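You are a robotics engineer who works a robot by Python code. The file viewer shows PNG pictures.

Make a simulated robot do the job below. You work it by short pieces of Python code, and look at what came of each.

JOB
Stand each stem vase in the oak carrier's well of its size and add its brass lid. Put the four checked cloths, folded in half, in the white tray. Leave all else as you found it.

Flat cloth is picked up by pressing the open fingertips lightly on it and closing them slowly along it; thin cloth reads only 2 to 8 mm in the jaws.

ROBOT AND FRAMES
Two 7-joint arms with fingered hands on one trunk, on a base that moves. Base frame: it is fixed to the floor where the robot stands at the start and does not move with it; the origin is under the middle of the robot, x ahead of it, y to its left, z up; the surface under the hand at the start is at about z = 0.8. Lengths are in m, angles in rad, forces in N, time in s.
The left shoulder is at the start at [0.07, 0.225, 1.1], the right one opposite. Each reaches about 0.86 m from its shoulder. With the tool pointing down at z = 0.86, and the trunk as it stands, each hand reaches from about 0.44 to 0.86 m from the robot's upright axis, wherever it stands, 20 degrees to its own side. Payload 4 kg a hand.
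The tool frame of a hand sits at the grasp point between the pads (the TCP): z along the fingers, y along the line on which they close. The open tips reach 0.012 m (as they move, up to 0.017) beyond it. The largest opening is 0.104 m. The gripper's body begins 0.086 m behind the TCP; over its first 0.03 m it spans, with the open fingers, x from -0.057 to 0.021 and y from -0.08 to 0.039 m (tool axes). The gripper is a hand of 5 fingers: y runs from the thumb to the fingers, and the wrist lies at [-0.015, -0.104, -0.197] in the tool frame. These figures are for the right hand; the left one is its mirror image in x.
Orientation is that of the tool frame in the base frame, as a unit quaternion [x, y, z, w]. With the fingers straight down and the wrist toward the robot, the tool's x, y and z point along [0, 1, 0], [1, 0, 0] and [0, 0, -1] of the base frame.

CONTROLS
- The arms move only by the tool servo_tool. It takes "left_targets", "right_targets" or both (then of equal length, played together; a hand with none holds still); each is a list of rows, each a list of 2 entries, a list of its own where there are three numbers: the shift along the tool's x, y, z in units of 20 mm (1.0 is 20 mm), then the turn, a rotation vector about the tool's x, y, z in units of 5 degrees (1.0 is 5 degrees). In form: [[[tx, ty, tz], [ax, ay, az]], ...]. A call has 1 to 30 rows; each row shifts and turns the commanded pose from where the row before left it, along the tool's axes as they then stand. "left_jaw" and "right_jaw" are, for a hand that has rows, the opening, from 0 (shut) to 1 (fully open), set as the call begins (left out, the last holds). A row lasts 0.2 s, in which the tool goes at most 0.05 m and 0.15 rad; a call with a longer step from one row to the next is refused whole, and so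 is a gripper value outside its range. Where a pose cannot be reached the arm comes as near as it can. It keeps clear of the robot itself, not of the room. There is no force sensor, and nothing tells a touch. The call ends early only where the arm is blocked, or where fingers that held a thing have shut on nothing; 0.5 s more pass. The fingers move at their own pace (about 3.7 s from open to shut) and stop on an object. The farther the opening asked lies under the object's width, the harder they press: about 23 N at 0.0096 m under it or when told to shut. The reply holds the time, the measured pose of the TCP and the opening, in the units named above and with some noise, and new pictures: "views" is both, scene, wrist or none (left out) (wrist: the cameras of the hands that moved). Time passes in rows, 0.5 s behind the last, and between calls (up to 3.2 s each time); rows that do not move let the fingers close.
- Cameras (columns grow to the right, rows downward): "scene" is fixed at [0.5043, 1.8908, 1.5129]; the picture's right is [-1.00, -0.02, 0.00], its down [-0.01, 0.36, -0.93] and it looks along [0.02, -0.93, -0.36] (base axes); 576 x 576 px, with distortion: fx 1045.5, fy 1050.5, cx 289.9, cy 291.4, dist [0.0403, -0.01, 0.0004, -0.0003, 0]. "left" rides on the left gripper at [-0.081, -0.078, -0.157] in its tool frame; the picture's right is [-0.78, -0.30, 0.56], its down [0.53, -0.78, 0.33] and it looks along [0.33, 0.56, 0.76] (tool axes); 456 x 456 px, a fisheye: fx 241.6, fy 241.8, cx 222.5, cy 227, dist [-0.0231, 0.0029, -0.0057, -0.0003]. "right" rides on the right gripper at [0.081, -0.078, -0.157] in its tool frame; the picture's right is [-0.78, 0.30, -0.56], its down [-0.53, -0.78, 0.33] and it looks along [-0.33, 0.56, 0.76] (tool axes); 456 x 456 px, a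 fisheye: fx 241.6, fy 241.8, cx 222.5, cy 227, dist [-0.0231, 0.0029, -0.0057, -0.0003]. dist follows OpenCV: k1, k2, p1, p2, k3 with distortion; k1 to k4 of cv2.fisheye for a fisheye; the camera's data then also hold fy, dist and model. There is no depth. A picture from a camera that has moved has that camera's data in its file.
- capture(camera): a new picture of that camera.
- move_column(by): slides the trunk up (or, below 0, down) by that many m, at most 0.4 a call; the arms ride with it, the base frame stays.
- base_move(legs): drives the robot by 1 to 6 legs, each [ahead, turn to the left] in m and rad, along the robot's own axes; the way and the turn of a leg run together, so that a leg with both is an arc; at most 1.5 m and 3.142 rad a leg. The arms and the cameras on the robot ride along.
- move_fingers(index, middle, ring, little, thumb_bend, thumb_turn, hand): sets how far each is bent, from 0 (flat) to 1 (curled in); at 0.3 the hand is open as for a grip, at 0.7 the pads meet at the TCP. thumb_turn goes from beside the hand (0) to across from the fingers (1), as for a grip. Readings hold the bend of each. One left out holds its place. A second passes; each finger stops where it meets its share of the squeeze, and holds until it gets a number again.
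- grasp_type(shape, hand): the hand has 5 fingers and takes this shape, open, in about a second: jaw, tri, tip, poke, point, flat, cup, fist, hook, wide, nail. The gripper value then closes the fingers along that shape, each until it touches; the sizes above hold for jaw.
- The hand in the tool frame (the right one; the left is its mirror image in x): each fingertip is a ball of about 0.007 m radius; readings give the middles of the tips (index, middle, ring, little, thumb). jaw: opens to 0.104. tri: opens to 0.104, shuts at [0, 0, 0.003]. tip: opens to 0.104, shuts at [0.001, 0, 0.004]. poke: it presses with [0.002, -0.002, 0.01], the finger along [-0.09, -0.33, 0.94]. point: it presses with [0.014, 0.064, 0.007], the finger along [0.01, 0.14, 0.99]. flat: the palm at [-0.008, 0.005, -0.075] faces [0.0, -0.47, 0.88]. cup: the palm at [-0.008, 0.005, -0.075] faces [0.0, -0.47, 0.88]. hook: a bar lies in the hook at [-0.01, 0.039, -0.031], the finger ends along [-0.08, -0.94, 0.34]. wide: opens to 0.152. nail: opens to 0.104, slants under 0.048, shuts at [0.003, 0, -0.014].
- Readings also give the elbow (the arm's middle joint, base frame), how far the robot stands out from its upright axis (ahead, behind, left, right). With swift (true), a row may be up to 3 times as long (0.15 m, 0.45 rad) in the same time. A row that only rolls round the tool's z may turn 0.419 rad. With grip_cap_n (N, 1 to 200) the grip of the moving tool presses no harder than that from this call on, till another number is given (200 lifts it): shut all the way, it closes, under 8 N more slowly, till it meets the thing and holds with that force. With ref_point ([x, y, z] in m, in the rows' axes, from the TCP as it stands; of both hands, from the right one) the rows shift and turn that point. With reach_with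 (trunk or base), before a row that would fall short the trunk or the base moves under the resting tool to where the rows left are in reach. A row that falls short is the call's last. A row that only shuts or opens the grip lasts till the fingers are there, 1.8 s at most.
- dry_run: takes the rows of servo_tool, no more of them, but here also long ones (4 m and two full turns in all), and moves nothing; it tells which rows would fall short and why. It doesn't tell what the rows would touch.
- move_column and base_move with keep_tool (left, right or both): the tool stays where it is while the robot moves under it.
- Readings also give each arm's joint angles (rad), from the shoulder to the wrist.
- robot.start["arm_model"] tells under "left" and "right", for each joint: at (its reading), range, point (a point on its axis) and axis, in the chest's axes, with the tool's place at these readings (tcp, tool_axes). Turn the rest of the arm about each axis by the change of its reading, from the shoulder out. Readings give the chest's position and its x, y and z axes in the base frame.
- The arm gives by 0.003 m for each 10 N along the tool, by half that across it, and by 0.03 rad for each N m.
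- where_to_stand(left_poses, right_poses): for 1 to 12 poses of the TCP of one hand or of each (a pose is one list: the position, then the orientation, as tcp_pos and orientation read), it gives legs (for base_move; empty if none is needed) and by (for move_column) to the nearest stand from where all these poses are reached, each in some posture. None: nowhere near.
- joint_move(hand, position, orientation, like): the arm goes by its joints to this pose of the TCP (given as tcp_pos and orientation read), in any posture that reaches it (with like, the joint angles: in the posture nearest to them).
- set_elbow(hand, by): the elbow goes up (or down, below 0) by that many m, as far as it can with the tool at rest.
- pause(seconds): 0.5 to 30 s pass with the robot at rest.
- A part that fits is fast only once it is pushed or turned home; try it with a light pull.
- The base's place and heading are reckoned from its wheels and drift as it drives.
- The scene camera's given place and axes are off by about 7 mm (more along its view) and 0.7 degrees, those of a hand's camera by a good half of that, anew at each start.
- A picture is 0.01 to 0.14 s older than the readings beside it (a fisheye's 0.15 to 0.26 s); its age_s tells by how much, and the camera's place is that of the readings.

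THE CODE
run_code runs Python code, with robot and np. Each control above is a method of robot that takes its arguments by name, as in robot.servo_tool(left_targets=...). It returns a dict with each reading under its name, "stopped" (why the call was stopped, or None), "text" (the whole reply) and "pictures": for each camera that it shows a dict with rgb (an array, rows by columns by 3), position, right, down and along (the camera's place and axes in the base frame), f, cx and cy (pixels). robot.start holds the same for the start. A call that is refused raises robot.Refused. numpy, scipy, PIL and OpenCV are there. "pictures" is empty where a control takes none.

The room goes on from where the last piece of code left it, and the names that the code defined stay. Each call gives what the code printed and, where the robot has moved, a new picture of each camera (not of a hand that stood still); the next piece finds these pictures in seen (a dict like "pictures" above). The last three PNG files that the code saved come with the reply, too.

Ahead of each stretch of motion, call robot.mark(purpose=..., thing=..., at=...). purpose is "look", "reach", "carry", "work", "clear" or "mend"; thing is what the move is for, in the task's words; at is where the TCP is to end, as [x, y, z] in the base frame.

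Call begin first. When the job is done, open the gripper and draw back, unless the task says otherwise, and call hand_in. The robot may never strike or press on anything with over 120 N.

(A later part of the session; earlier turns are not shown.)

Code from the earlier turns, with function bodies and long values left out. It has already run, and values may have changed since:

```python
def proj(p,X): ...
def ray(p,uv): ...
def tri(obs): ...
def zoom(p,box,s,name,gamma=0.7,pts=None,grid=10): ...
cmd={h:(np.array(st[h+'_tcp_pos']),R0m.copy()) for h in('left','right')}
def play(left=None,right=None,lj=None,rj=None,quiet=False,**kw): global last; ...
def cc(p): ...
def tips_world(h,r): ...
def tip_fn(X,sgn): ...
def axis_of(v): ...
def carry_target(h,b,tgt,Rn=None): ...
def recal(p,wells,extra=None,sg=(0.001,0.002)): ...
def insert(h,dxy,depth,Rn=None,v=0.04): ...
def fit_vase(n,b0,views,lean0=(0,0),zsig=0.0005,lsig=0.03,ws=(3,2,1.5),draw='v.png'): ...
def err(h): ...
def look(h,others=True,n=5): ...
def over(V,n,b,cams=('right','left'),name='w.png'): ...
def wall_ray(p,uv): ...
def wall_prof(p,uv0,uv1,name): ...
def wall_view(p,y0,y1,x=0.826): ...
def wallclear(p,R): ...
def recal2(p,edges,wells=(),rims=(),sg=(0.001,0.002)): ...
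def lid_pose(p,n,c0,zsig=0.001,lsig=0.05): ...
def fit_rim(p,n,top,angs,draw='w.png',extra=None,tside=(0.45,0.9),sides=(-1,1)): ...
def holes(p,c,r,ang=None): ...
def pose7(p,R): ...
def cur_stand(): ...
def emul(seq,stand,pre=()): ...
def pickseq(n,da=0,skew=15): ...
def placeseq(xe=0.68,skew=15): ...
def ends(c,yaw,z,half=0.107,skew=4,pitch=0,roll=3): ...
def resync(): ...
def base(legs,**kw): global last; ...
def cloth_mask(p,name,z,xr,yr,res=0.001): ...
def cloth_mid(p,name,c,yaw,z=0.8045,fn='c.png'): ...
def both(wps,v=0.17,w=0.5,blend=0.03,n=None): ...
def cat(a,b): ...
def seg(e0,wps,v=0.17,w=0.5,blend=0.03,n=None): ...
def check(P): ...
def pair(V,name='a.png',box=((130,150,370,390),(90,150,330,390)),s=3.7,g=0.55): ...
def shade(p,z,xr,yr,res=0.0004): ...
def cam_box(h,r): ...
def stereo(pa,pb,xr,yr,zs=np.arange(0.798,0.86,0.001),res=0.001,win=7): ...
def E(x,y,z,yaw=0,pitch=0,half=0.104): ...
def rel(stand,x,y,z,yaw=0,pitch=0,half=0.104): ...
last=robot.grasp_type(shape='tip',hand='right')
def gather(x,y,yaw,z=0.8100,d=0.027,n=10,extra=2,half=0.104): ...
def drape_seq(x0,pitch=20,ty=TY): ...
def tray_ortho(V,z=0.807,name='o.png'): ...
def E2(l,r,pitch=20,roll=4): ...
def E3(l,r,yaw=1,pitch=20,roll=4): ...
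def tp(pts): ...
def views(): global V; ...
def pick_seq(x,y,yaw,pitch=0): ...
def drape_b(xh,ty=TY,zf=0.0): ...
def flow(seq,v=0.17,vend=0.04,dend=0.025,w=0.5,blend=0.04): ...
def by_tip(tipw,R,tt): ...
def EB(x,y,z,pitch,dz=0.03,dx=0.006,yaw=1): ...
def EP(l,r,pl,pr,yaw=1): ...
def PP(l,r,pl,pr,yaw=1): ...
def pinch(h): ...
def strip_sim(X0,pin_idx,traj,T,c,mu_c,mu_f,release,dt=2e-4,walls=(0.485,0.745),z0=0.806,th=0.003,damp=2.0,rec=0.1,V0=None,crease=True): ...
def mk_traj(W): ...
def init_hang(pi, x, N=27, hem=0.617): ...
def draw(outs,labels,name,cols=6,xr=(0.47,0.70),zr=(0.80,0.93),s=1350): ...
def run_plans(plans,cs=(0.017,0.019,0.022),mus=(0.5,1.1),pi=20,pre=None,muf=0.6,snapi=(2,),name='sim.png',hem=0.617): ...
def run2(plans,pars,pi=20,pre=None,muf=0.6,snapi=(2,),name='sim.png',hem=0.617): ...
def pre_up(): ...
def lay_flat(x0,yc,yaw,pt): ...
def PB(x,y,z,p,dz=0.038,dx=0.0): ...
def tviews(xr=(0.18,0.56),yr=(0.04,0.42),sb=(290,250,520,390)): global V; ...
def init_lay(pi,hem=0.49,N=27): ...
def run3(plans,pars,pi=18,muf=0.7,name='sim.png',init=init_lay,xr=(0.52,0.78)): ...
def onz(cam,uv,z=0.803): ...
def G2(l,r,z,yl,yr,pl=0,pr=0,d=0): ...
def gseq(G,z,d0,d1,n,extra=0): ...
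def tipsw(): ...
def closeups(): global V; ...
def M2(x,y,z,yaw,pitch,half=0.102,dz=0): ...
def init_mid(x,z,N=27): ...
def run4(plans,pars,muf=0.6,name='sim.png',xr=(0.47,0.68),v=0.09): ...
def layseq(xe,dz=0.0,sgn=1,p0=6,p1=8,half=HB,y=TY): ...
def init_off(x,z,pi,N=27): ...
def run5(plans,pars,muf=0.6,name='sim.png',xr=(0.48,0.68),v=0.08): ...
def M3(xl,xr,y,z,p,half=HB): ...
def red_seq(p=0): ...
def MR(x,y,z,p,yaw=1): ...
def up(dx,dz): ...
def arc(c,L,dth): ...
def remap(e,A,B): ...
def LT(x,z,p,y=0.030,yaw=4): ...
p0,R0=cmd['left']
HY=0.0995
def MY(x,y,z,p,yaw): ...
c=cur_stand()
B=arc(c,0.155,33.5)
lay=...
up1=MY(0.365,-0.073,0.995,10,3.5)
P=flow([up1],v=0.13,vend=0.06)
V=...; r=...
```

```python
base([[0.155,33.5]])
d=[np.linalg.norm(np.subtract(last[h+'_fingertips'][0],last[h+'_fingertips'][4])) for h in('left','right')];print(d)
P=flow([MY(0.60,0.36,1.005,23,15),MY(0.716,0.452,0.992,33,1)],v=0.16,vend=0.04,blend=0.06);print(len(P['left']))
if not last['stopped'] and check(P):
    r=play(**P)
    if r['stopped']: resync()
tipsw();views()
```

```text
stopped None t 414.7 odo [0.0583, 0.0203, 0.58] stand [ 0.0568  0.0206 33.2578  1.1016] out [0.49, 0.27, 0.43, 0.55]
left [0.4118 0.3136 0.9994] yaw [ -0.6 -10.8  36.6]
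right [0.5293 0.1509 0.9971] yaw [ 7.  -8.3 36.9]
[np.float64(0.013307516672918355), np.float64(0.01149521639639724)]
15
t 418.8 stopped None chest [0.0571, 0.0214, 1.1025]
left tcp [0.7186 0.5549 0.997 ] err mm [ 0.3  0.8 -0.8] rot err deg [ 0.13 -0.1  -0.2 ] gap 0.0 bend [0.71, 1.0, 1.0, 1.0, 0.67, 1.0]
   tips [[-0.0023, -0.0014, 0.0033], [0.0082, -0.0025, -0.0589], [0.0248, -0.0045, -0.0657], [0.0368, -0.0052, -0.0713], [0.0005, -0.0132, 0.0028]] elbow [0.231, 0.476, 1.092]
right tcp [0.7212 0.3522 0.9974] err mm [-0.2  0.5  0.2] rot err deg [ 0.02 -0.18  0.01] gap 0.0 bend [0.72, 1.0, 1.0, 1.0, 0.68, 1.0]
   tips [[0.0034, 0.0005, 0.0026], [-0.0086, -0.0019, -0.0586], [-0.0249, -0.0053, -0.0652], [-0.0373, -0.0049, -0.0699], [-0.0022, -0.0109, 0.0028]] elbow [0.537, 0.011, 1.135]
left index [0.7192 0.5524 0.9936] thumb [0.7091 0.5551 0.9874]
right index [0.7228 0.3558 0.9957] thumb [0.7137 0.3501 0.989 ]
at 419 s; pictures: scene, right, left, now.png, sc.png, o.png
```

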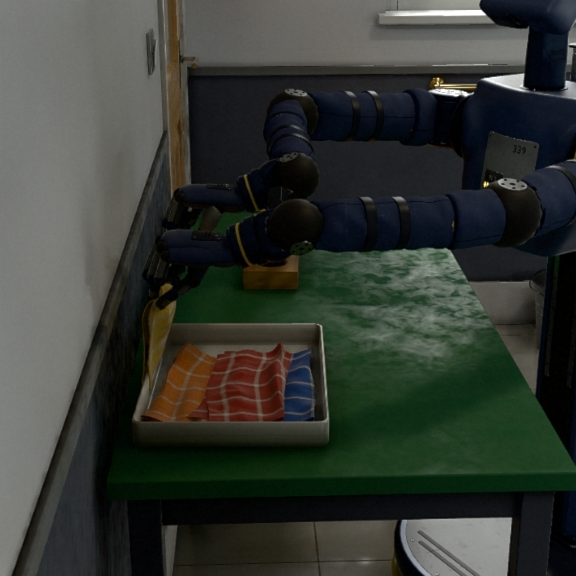

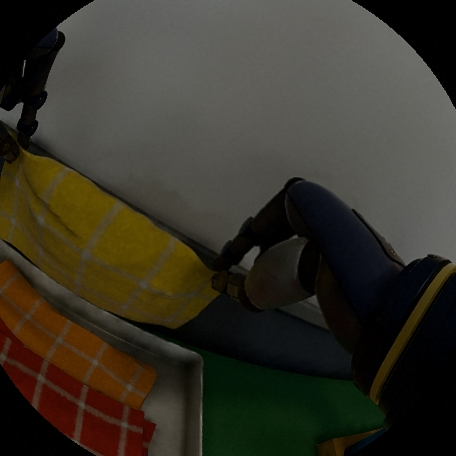

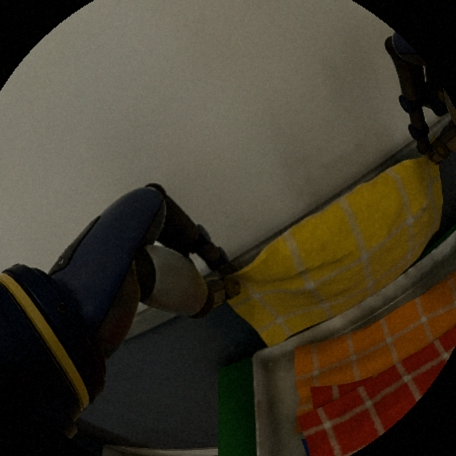

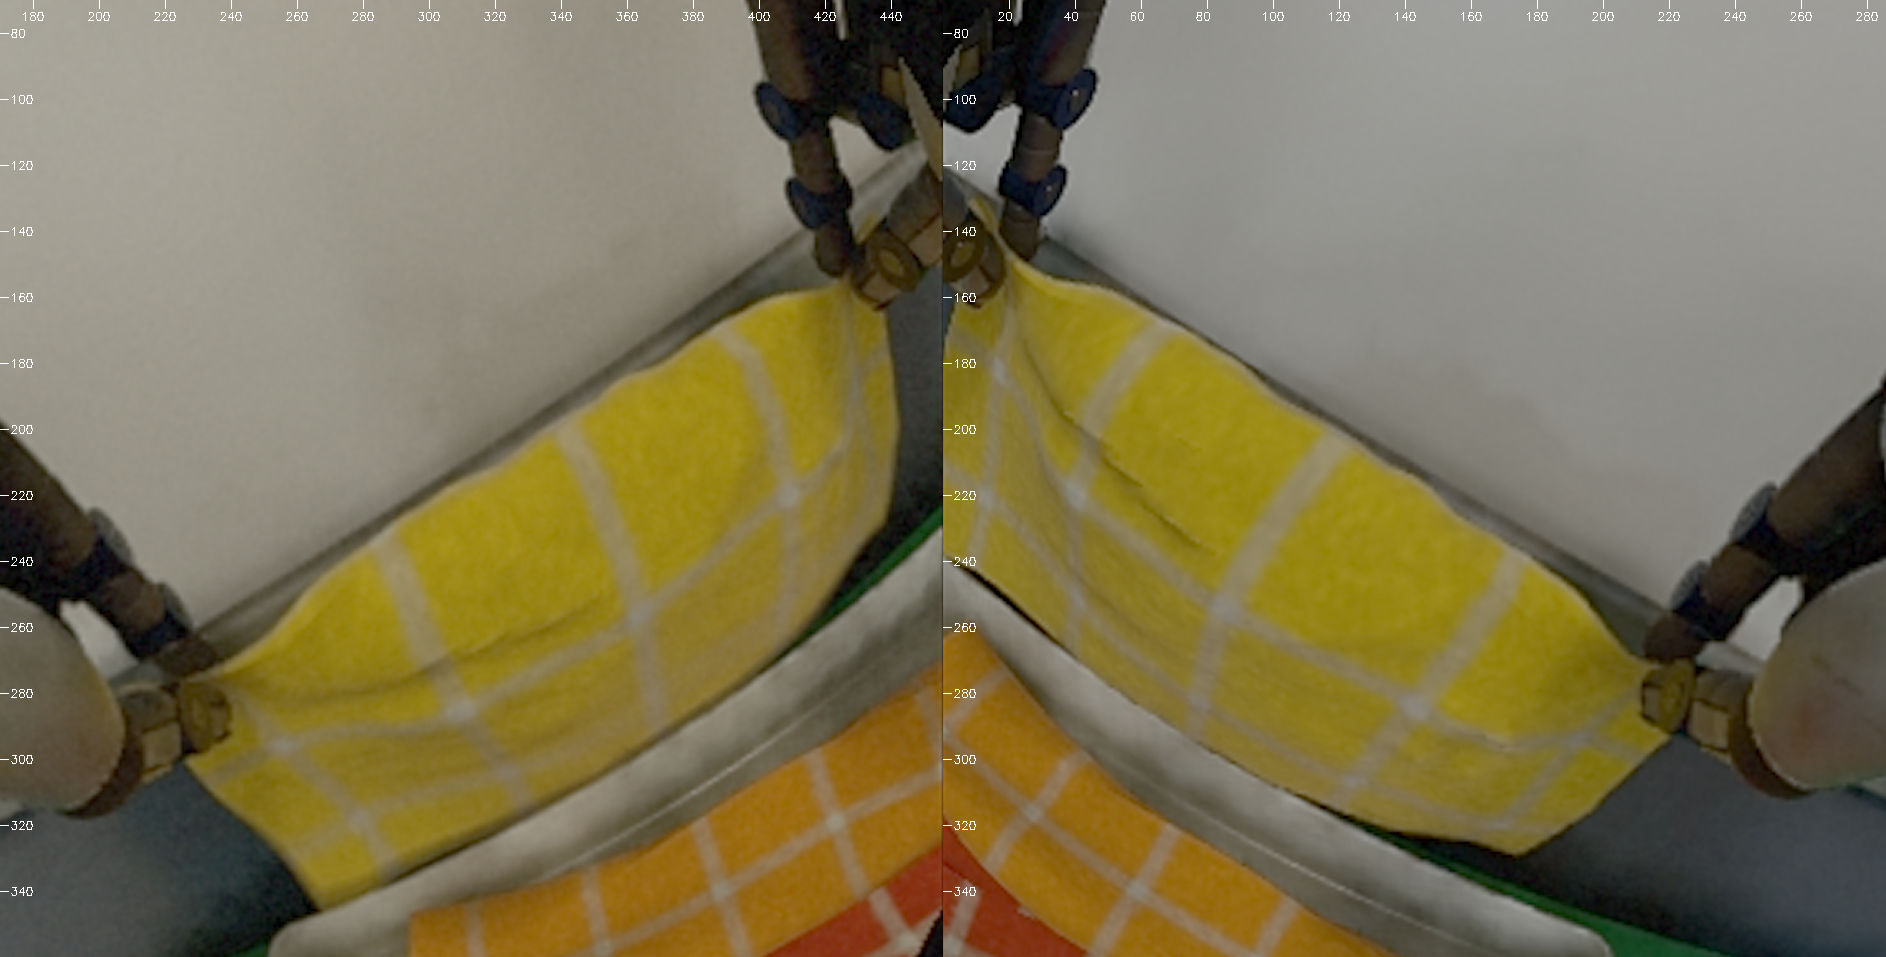

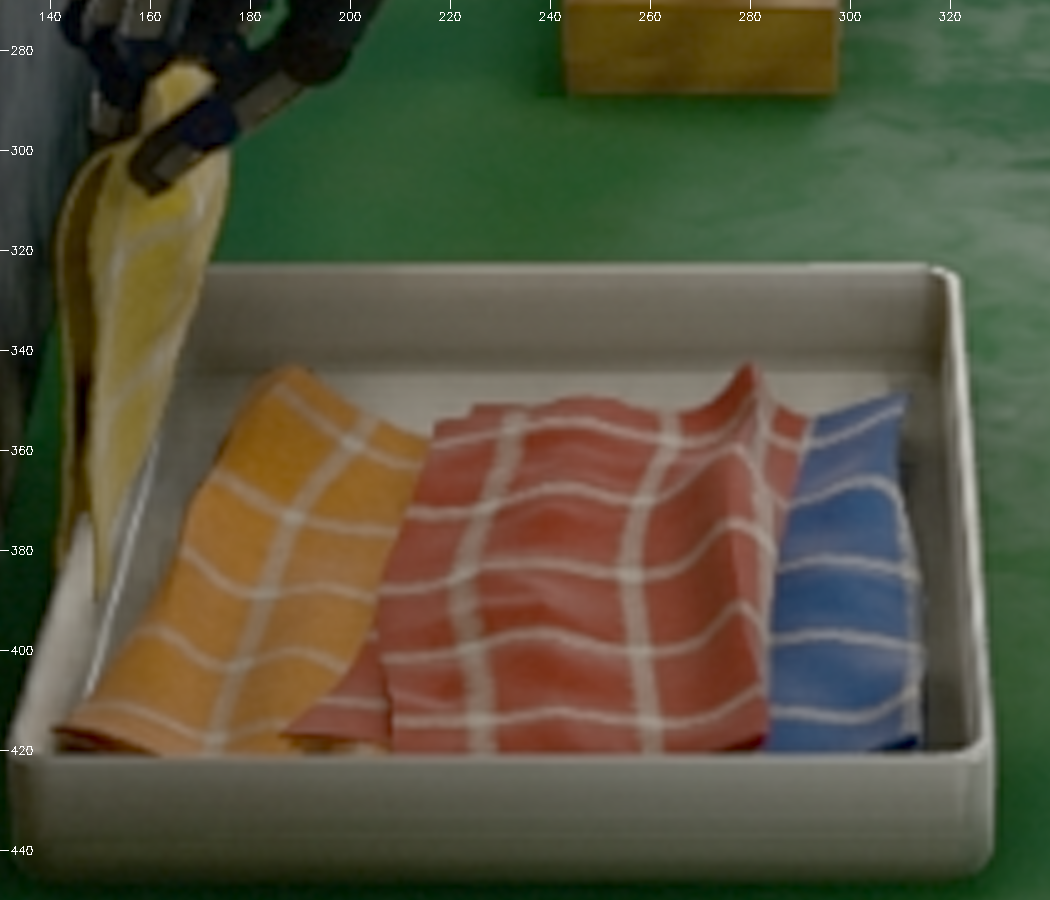

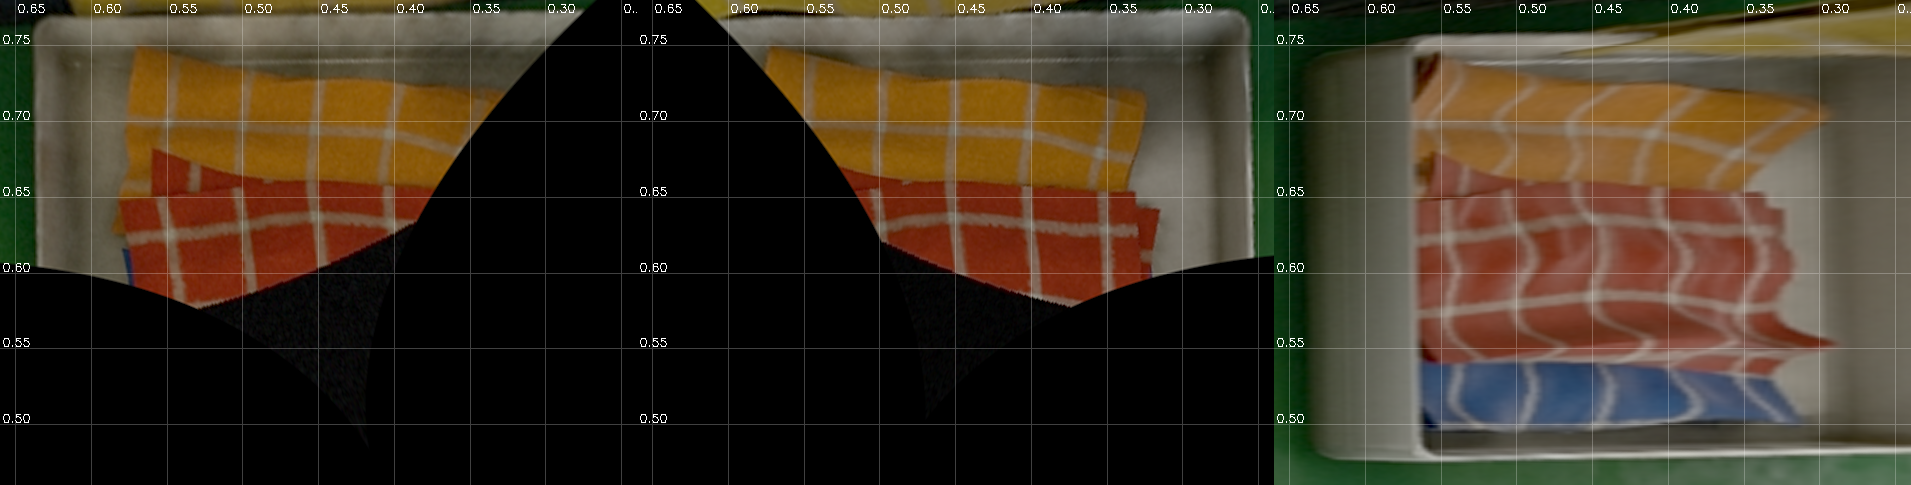

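```python
cl,cr,cs=cc(V['left']),cc(V['right']),cc(V['scene'])
print('near L',tri([(cl,(266,346)),(cs,(150,390))]))
print('near R',tri([(cl,(438,228)),(cr,(174,329))]))
print('mid',tri([(cl,(369,290)),(cr,(75,294))]))
def aty(p,uv,y):
    v=ray(p,uv)[0];return p['position']+v*(y-p['position'][1])/v[1]
print('far L',aty(cs,(141.5,383),0.575))
print([proj(cs,np.array([[x,0.5,0.82]]))[0] for x in(0.7,0.72)])
```

```text
near L (array([0.7259, 0.585 , 0.8699]), [array([0.3, 1.4]), array([-1.1, -0.7])])
near R (array([0.7504, 0.3332, 0.8696]), [array([0., 0.]), array([ 0., -0.])])
mid (array([0.7241, 0.4532, 0.8781]), [array([1.6, 2.6]), array([ 1.2, -2.9])])
far L [0.7375 0.575  0.8746]
[array([176.3556, 394.4106]), array([162.8331, 394.3201])]
at 419 s; pictures: none, as the robot has not moved
```

```python
wp=[(0.708,0.971,31),(0.703,0.951,29),(0.693,0.937,27),(0.667,0.924,23),(0.649,0.905,19)]
P=flow([MY(x,0.452,z,p,1) for x,z,p in wp],v=0.08,vend=0.04,blend=0.012);print(len(P['left']))
if check(P):
    r=play(**P)
    if r['stopped']: resync()
    views();tipsw()
```

```text
9
t 421.5 stopped None chest [0.0574, 0.0214, 1.1008]
left tcp [0.6535 0.5531 0.9094] err mm [ 0.3  0.4 -0.8] rot err deg [-0.01  0.23 -0.09] gap 0.0 bend [0.71, 1.0, 1.0, 1.0, 0.67, 1.0]
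   tips [[-0.0023, -0.0014, 0.0033], [0.0082, -0.0025, -0.0589], [0.0248, -0.0045, -0.0657], [0.0368, -0.0052, -0.0713], [0.0004, -0.0129, 0.0023]] elbow [0.189, 0.514, 1.09]
right tcp [0.6548 0.3522 0.9088] err mm [-0.   0.4 -0.4] rot err deg [-0.    0.14  0.14] gap 0.0 bend [0.71, 1.0, 1.0, 1.0, 0.68, 1.0]
   tips [[0.0026, -0.0012, 0.0022], [-0.0086, -0.0019, -0.0586], [-0.0249, -0.0053, -0.0652], [-0.0373, -0.0049, -0.0699], [-0.0018, -0.01, 0.0031]] elbow [0.537, 0.015, 1.095]
left index [0.6532 0.5506 0.906 ] thumb [0.642  0.5532 0.903 ]
right index [0.6543 0.3549 0.9065] thumb [0.6464 0.3505 0.9025]
at 422 s; pictures: scene, right, left, now.png, sc.png, o.png
```

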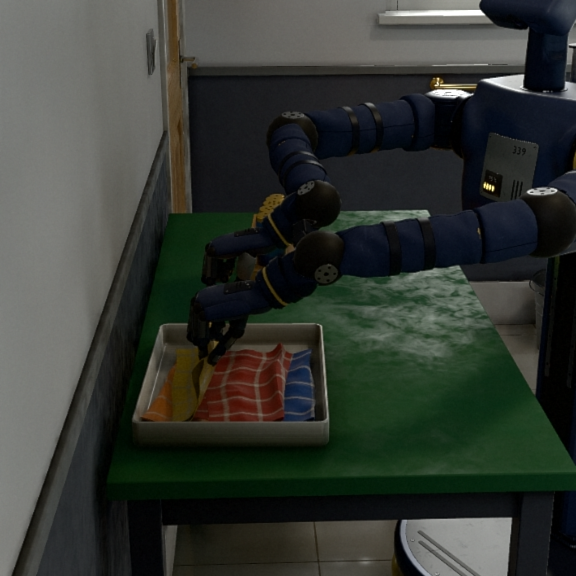

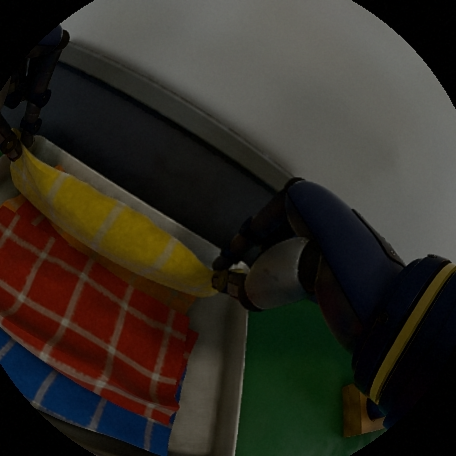

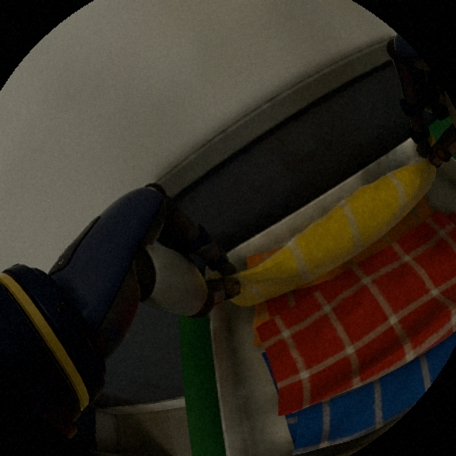

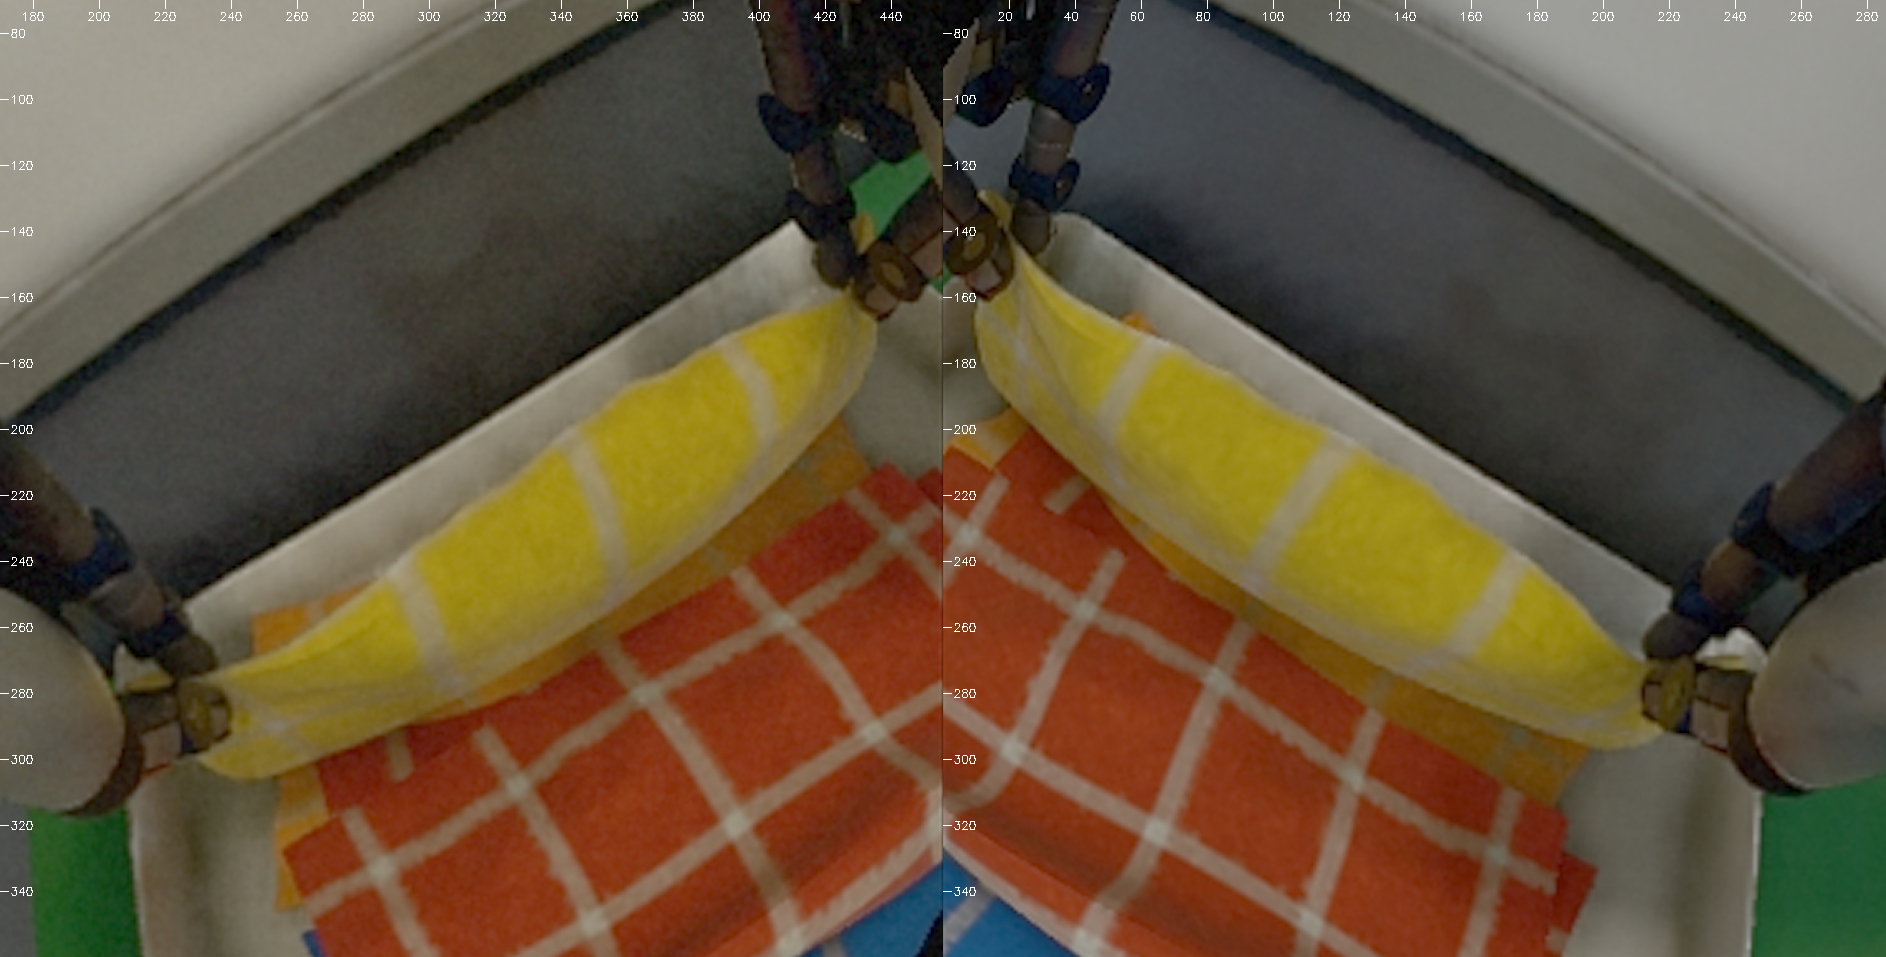

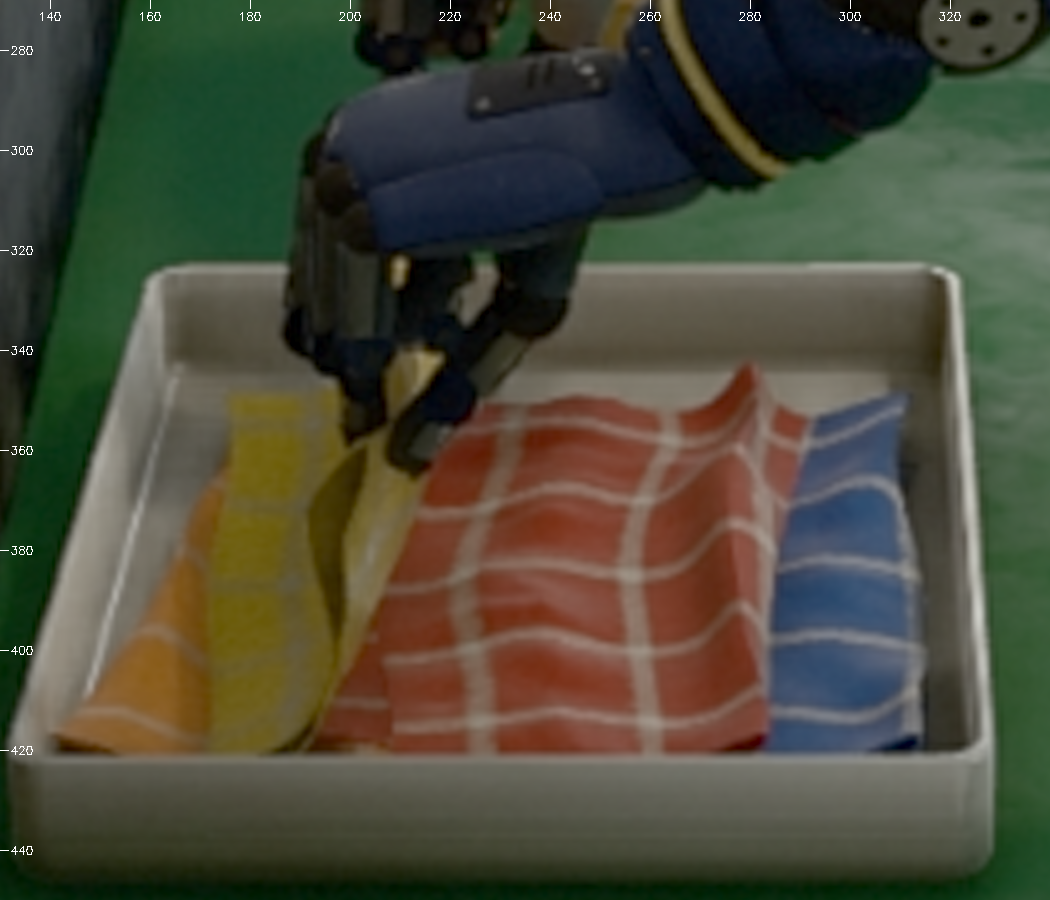

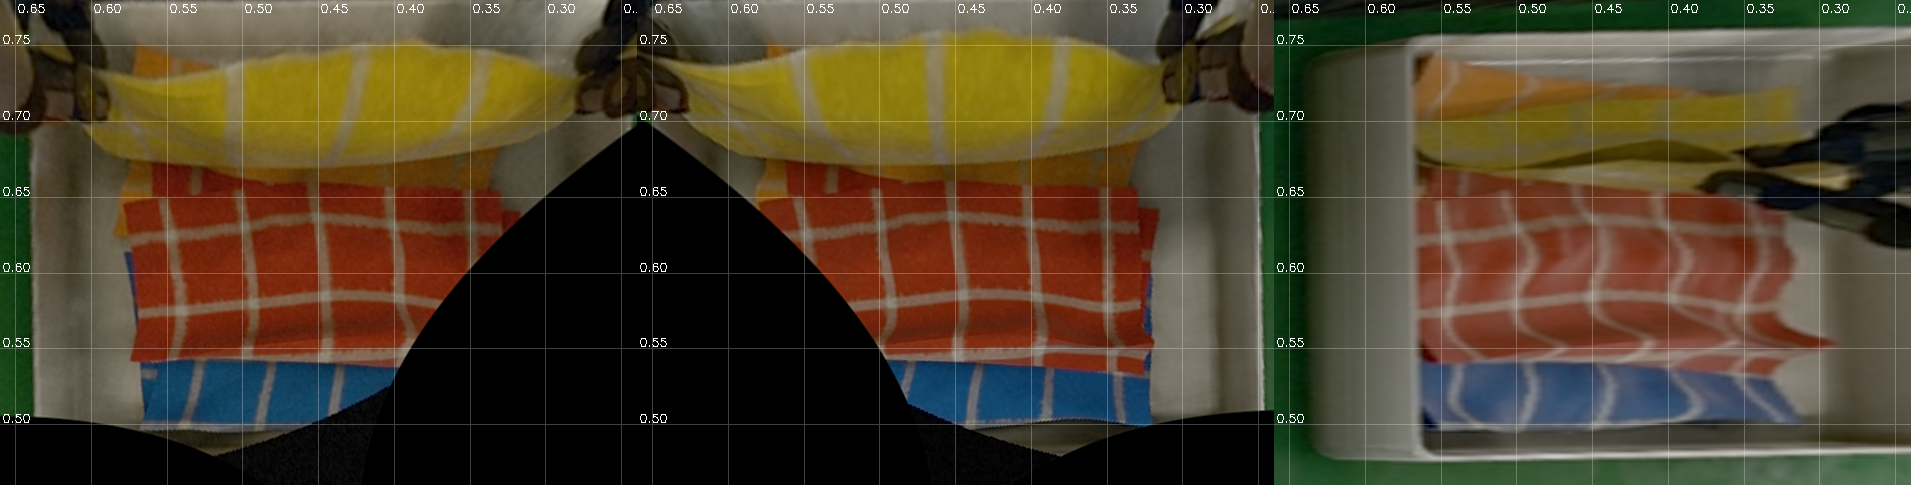

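```python
wp=[(0.629,0.884,13),(0.611,0.863,7),(0.597,0.846,3),(0.586,0.835,0)]
P=flow([MY(x,0.451,z,p,1) for x,z,p in wp],v=0.08,vend=0.03,blend=0.012);print(len(P['left']))
if check(P):
    r=play(**P)
    if r['stopped']: resync()
    views();tipsw()
```

```text
8
t 423.6 stopped None chest [0.0573, 0.0216, 1.1017]
left tcp [0.5918 0.5532 0.837 ] err mm [ 0.4  1.4 -0.7] rot err deg [-0.13 -0.21  0.06] gap 0.0 bend [0.71, 1.0, 1.0, 1.0, 0.67, 1.0]
   tips [[-0.0023, -0.0014, 0.0033], [0.0082, -0.0025, -0.0589], [0.0248, -0.0045, -0.0657], [0.0368, -0.0052, -0.0713], [0.0007, -0.0136, 0.0025]] elbow [0.188, 0.514, 1.091]
right tcp [0.5933 0.352  0.8368] err mm [-0.   1.  -0.8] rot err deg [-0.03 -0.12  0.05] gap 0.0 bend [0.71, 1.0, 1.0, 1.0, 0.68, 1.0]
   tips [[0.0019, 0.0006, 0.0033], [-0.0086, -0.0019, -0.0586], [-0.0249, -0.0053, -0.0652], [-0.0373, -0.0049, -0.0699], [-0.0018, -0.01, 0.0031]] elbow [0.534, 0.015, 1.058]
left index [0.5905 0.5506 0.8339] thumb [0.5782 0.5535 0.8344]
right index [0.5939 0.3541 0.8336] thumb [0.5833 0.3502 0.8336]
at 424 s; pictures: scene, right, left, now.png, sc.png, o.png
```

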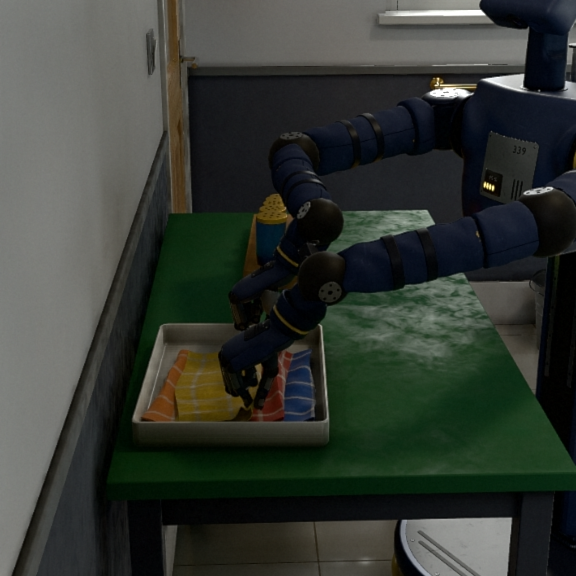

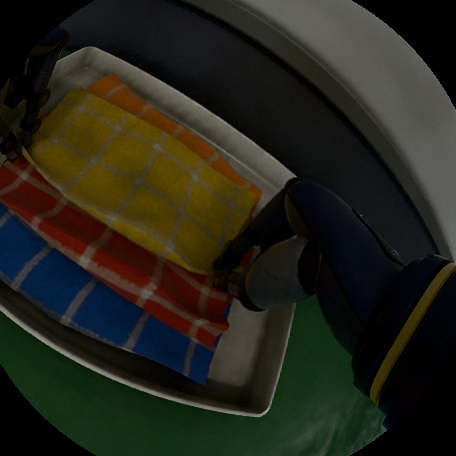

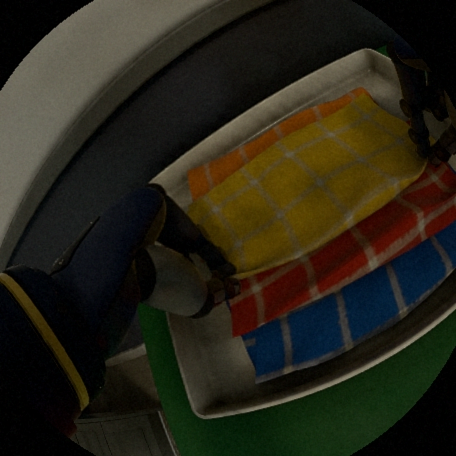

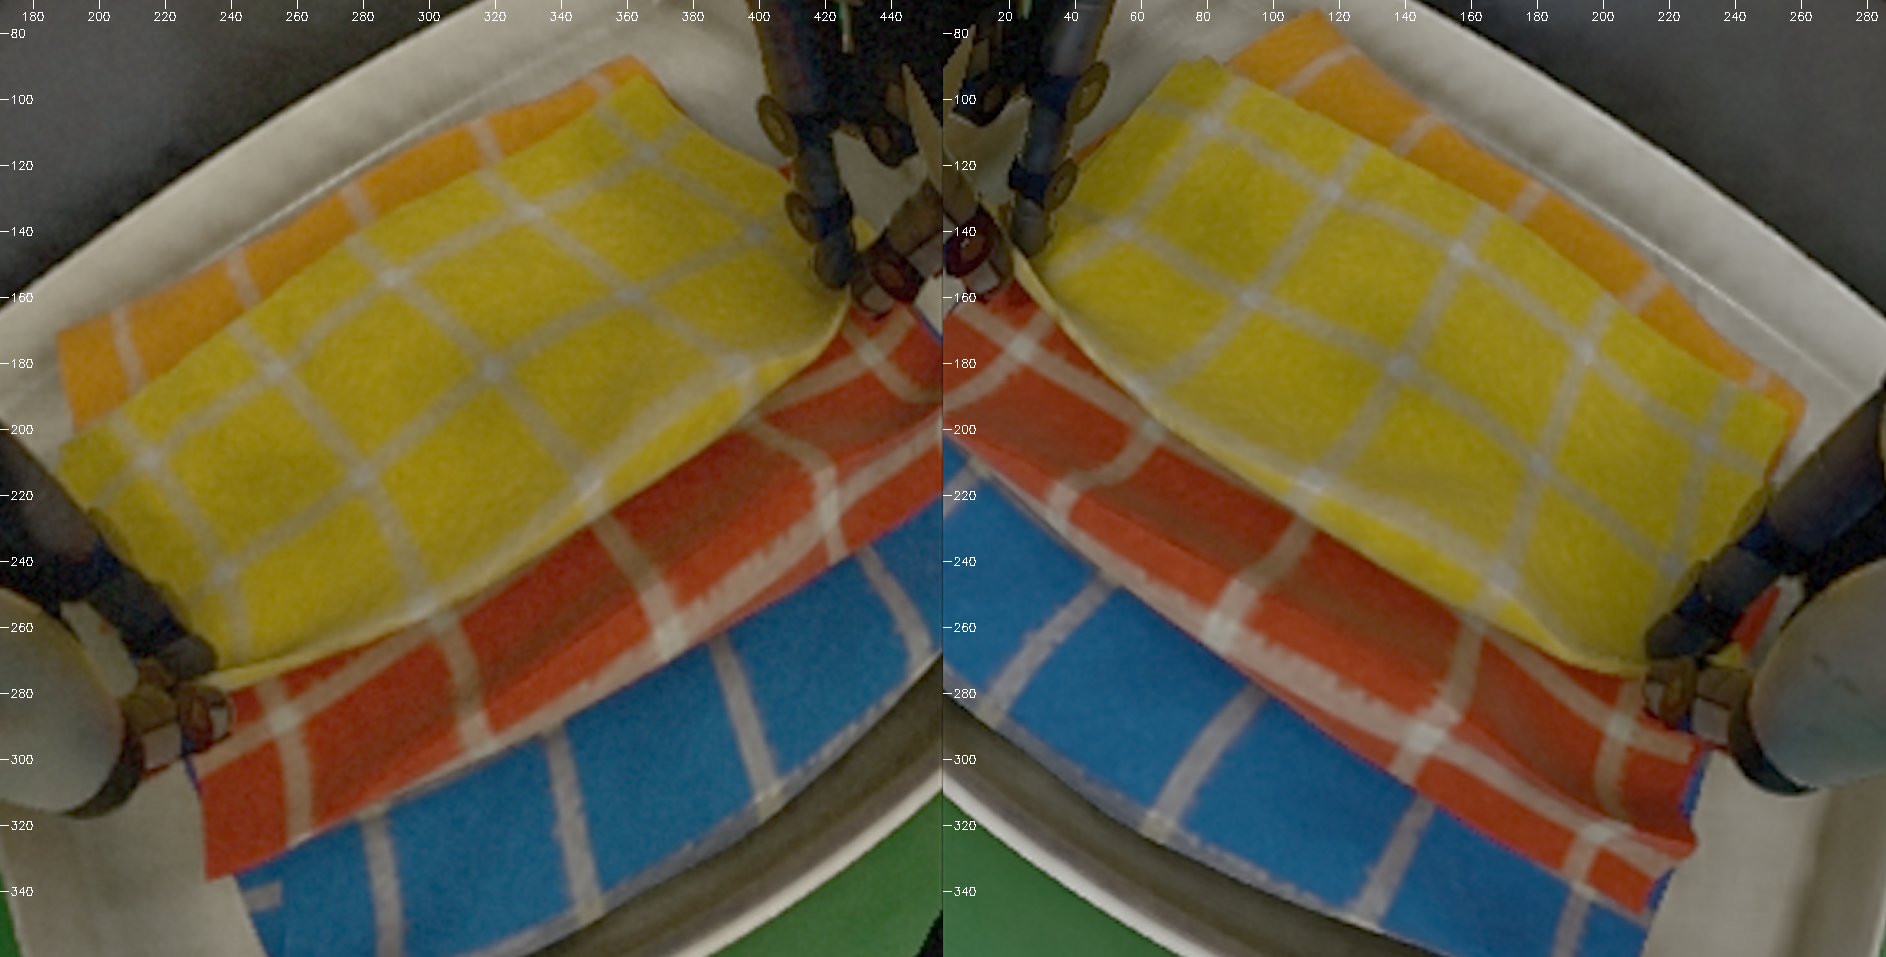

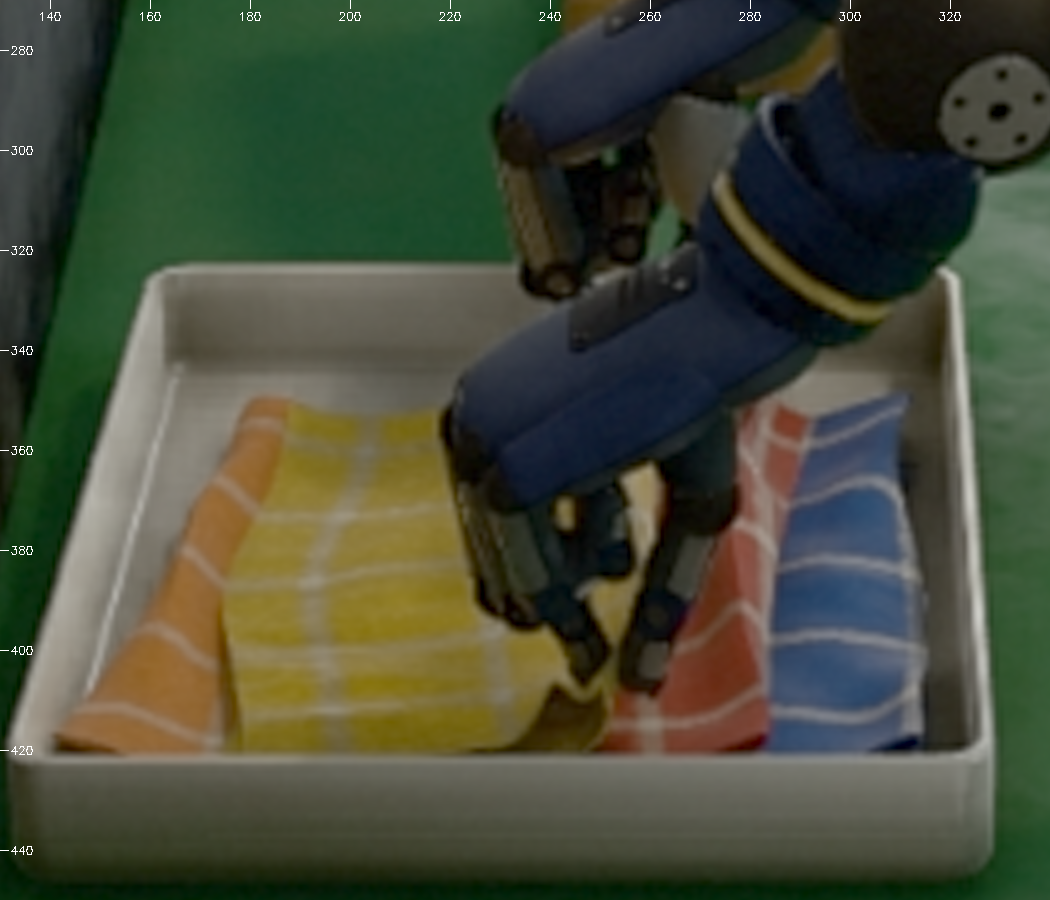

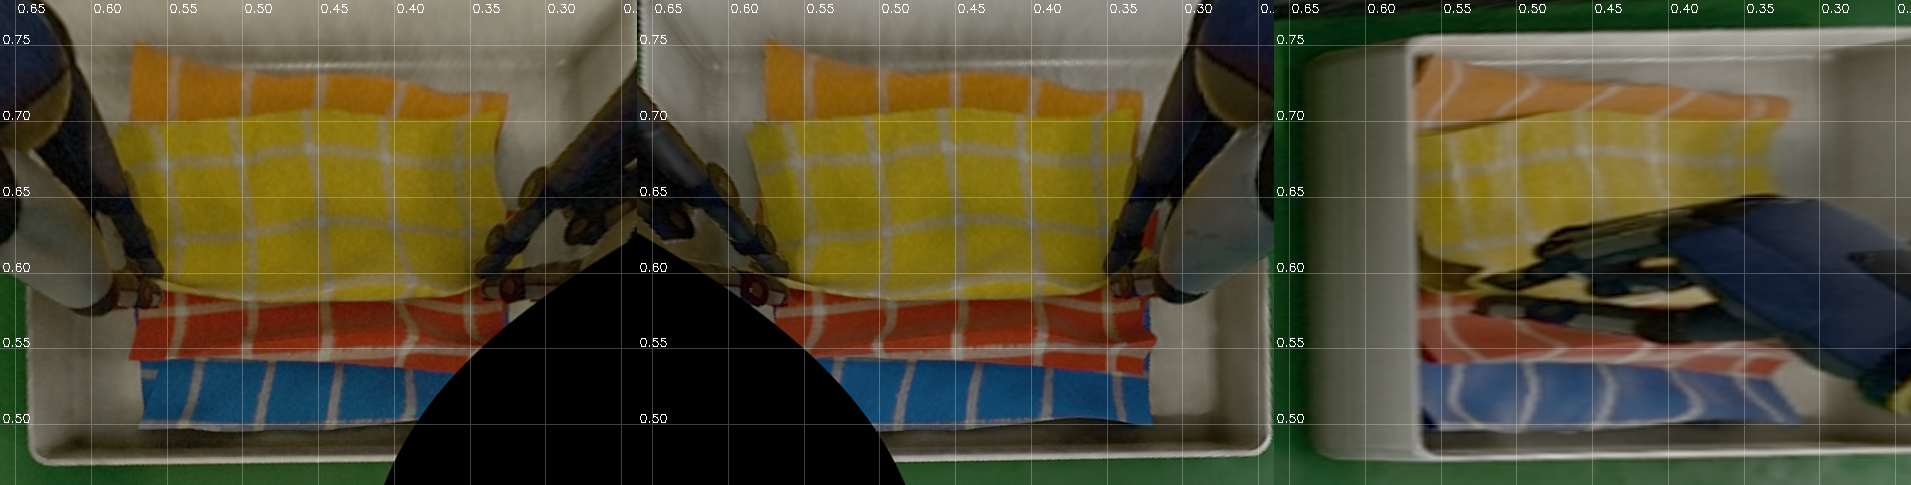

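```python
robot.mark(purpose='clear',thing='yellow checked cloth',at=[0.58,0.451,0.935])
e0={h:cmd[h] for h in cmd}
s=[up(-0.002,0.0015),up(-0.004,0.004),up(-0.006,0.009),up(-0.008,0.017),up(-0.009,0.031),up(-0.010,0.054),up(-0.011,0.08),up(-0.012,0.096)]
P={h:[e[h] for e in s] for h in e0}
if check(P):
    r=play(**P,lj=0.46,rj=0.46)
    if r['stopped']: resync()
    views();tipsw()
```

```text
t 425.8 stopped None chest [0.0571, 0.0217, 1.1014]
left tcp [0.5794 0.5528 0.9336] err mm [ 0.   1.  -0.1] rot err deg [-0.05 -0.29  0.06] gap 0.0483 bend [0.51, 0.93, 0.95, 0.96, 0.51, 1.0]
   tips [[0.0, 0.031, 0.0036], [0.0075, -0.0041, -0.0472], [0.0248, -0.0069, -0.0564], [0.036, -0.0078, -0.0625], [0.0002, -0.0321, 0.0036]] elbow [0.168, 0.524, 1.145]
right tcp [0.5817 0.3523 0.9338] err mm [0.4 1.3 0.2] rot err deg [-0.03 -0.12  0.05] gap 0.0482 bend [0.51, 0.93, 0.95, 0.96, 0.52, 1.0]
   tips [[0.0004, 0.0303, 0.004], [-0.0081, -0.004, -0.0466], [-0.0248, -0.0068, -0.055], [-0.0367, -0.0079, -0.0617], [-0.0002, -0.032, 0.0034]] elbow [0.536, 0.017, 1.108]
left index [0.6104 0.5531 0.9302] thumb [0.5473 0.5521 0.9298]
right index [0.612  0.3535 0.9299] thumb [0.5497 0.3517 0.9303]
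at 426 s; pictures: scene, right, left, now.png, sc.png, o.png
```

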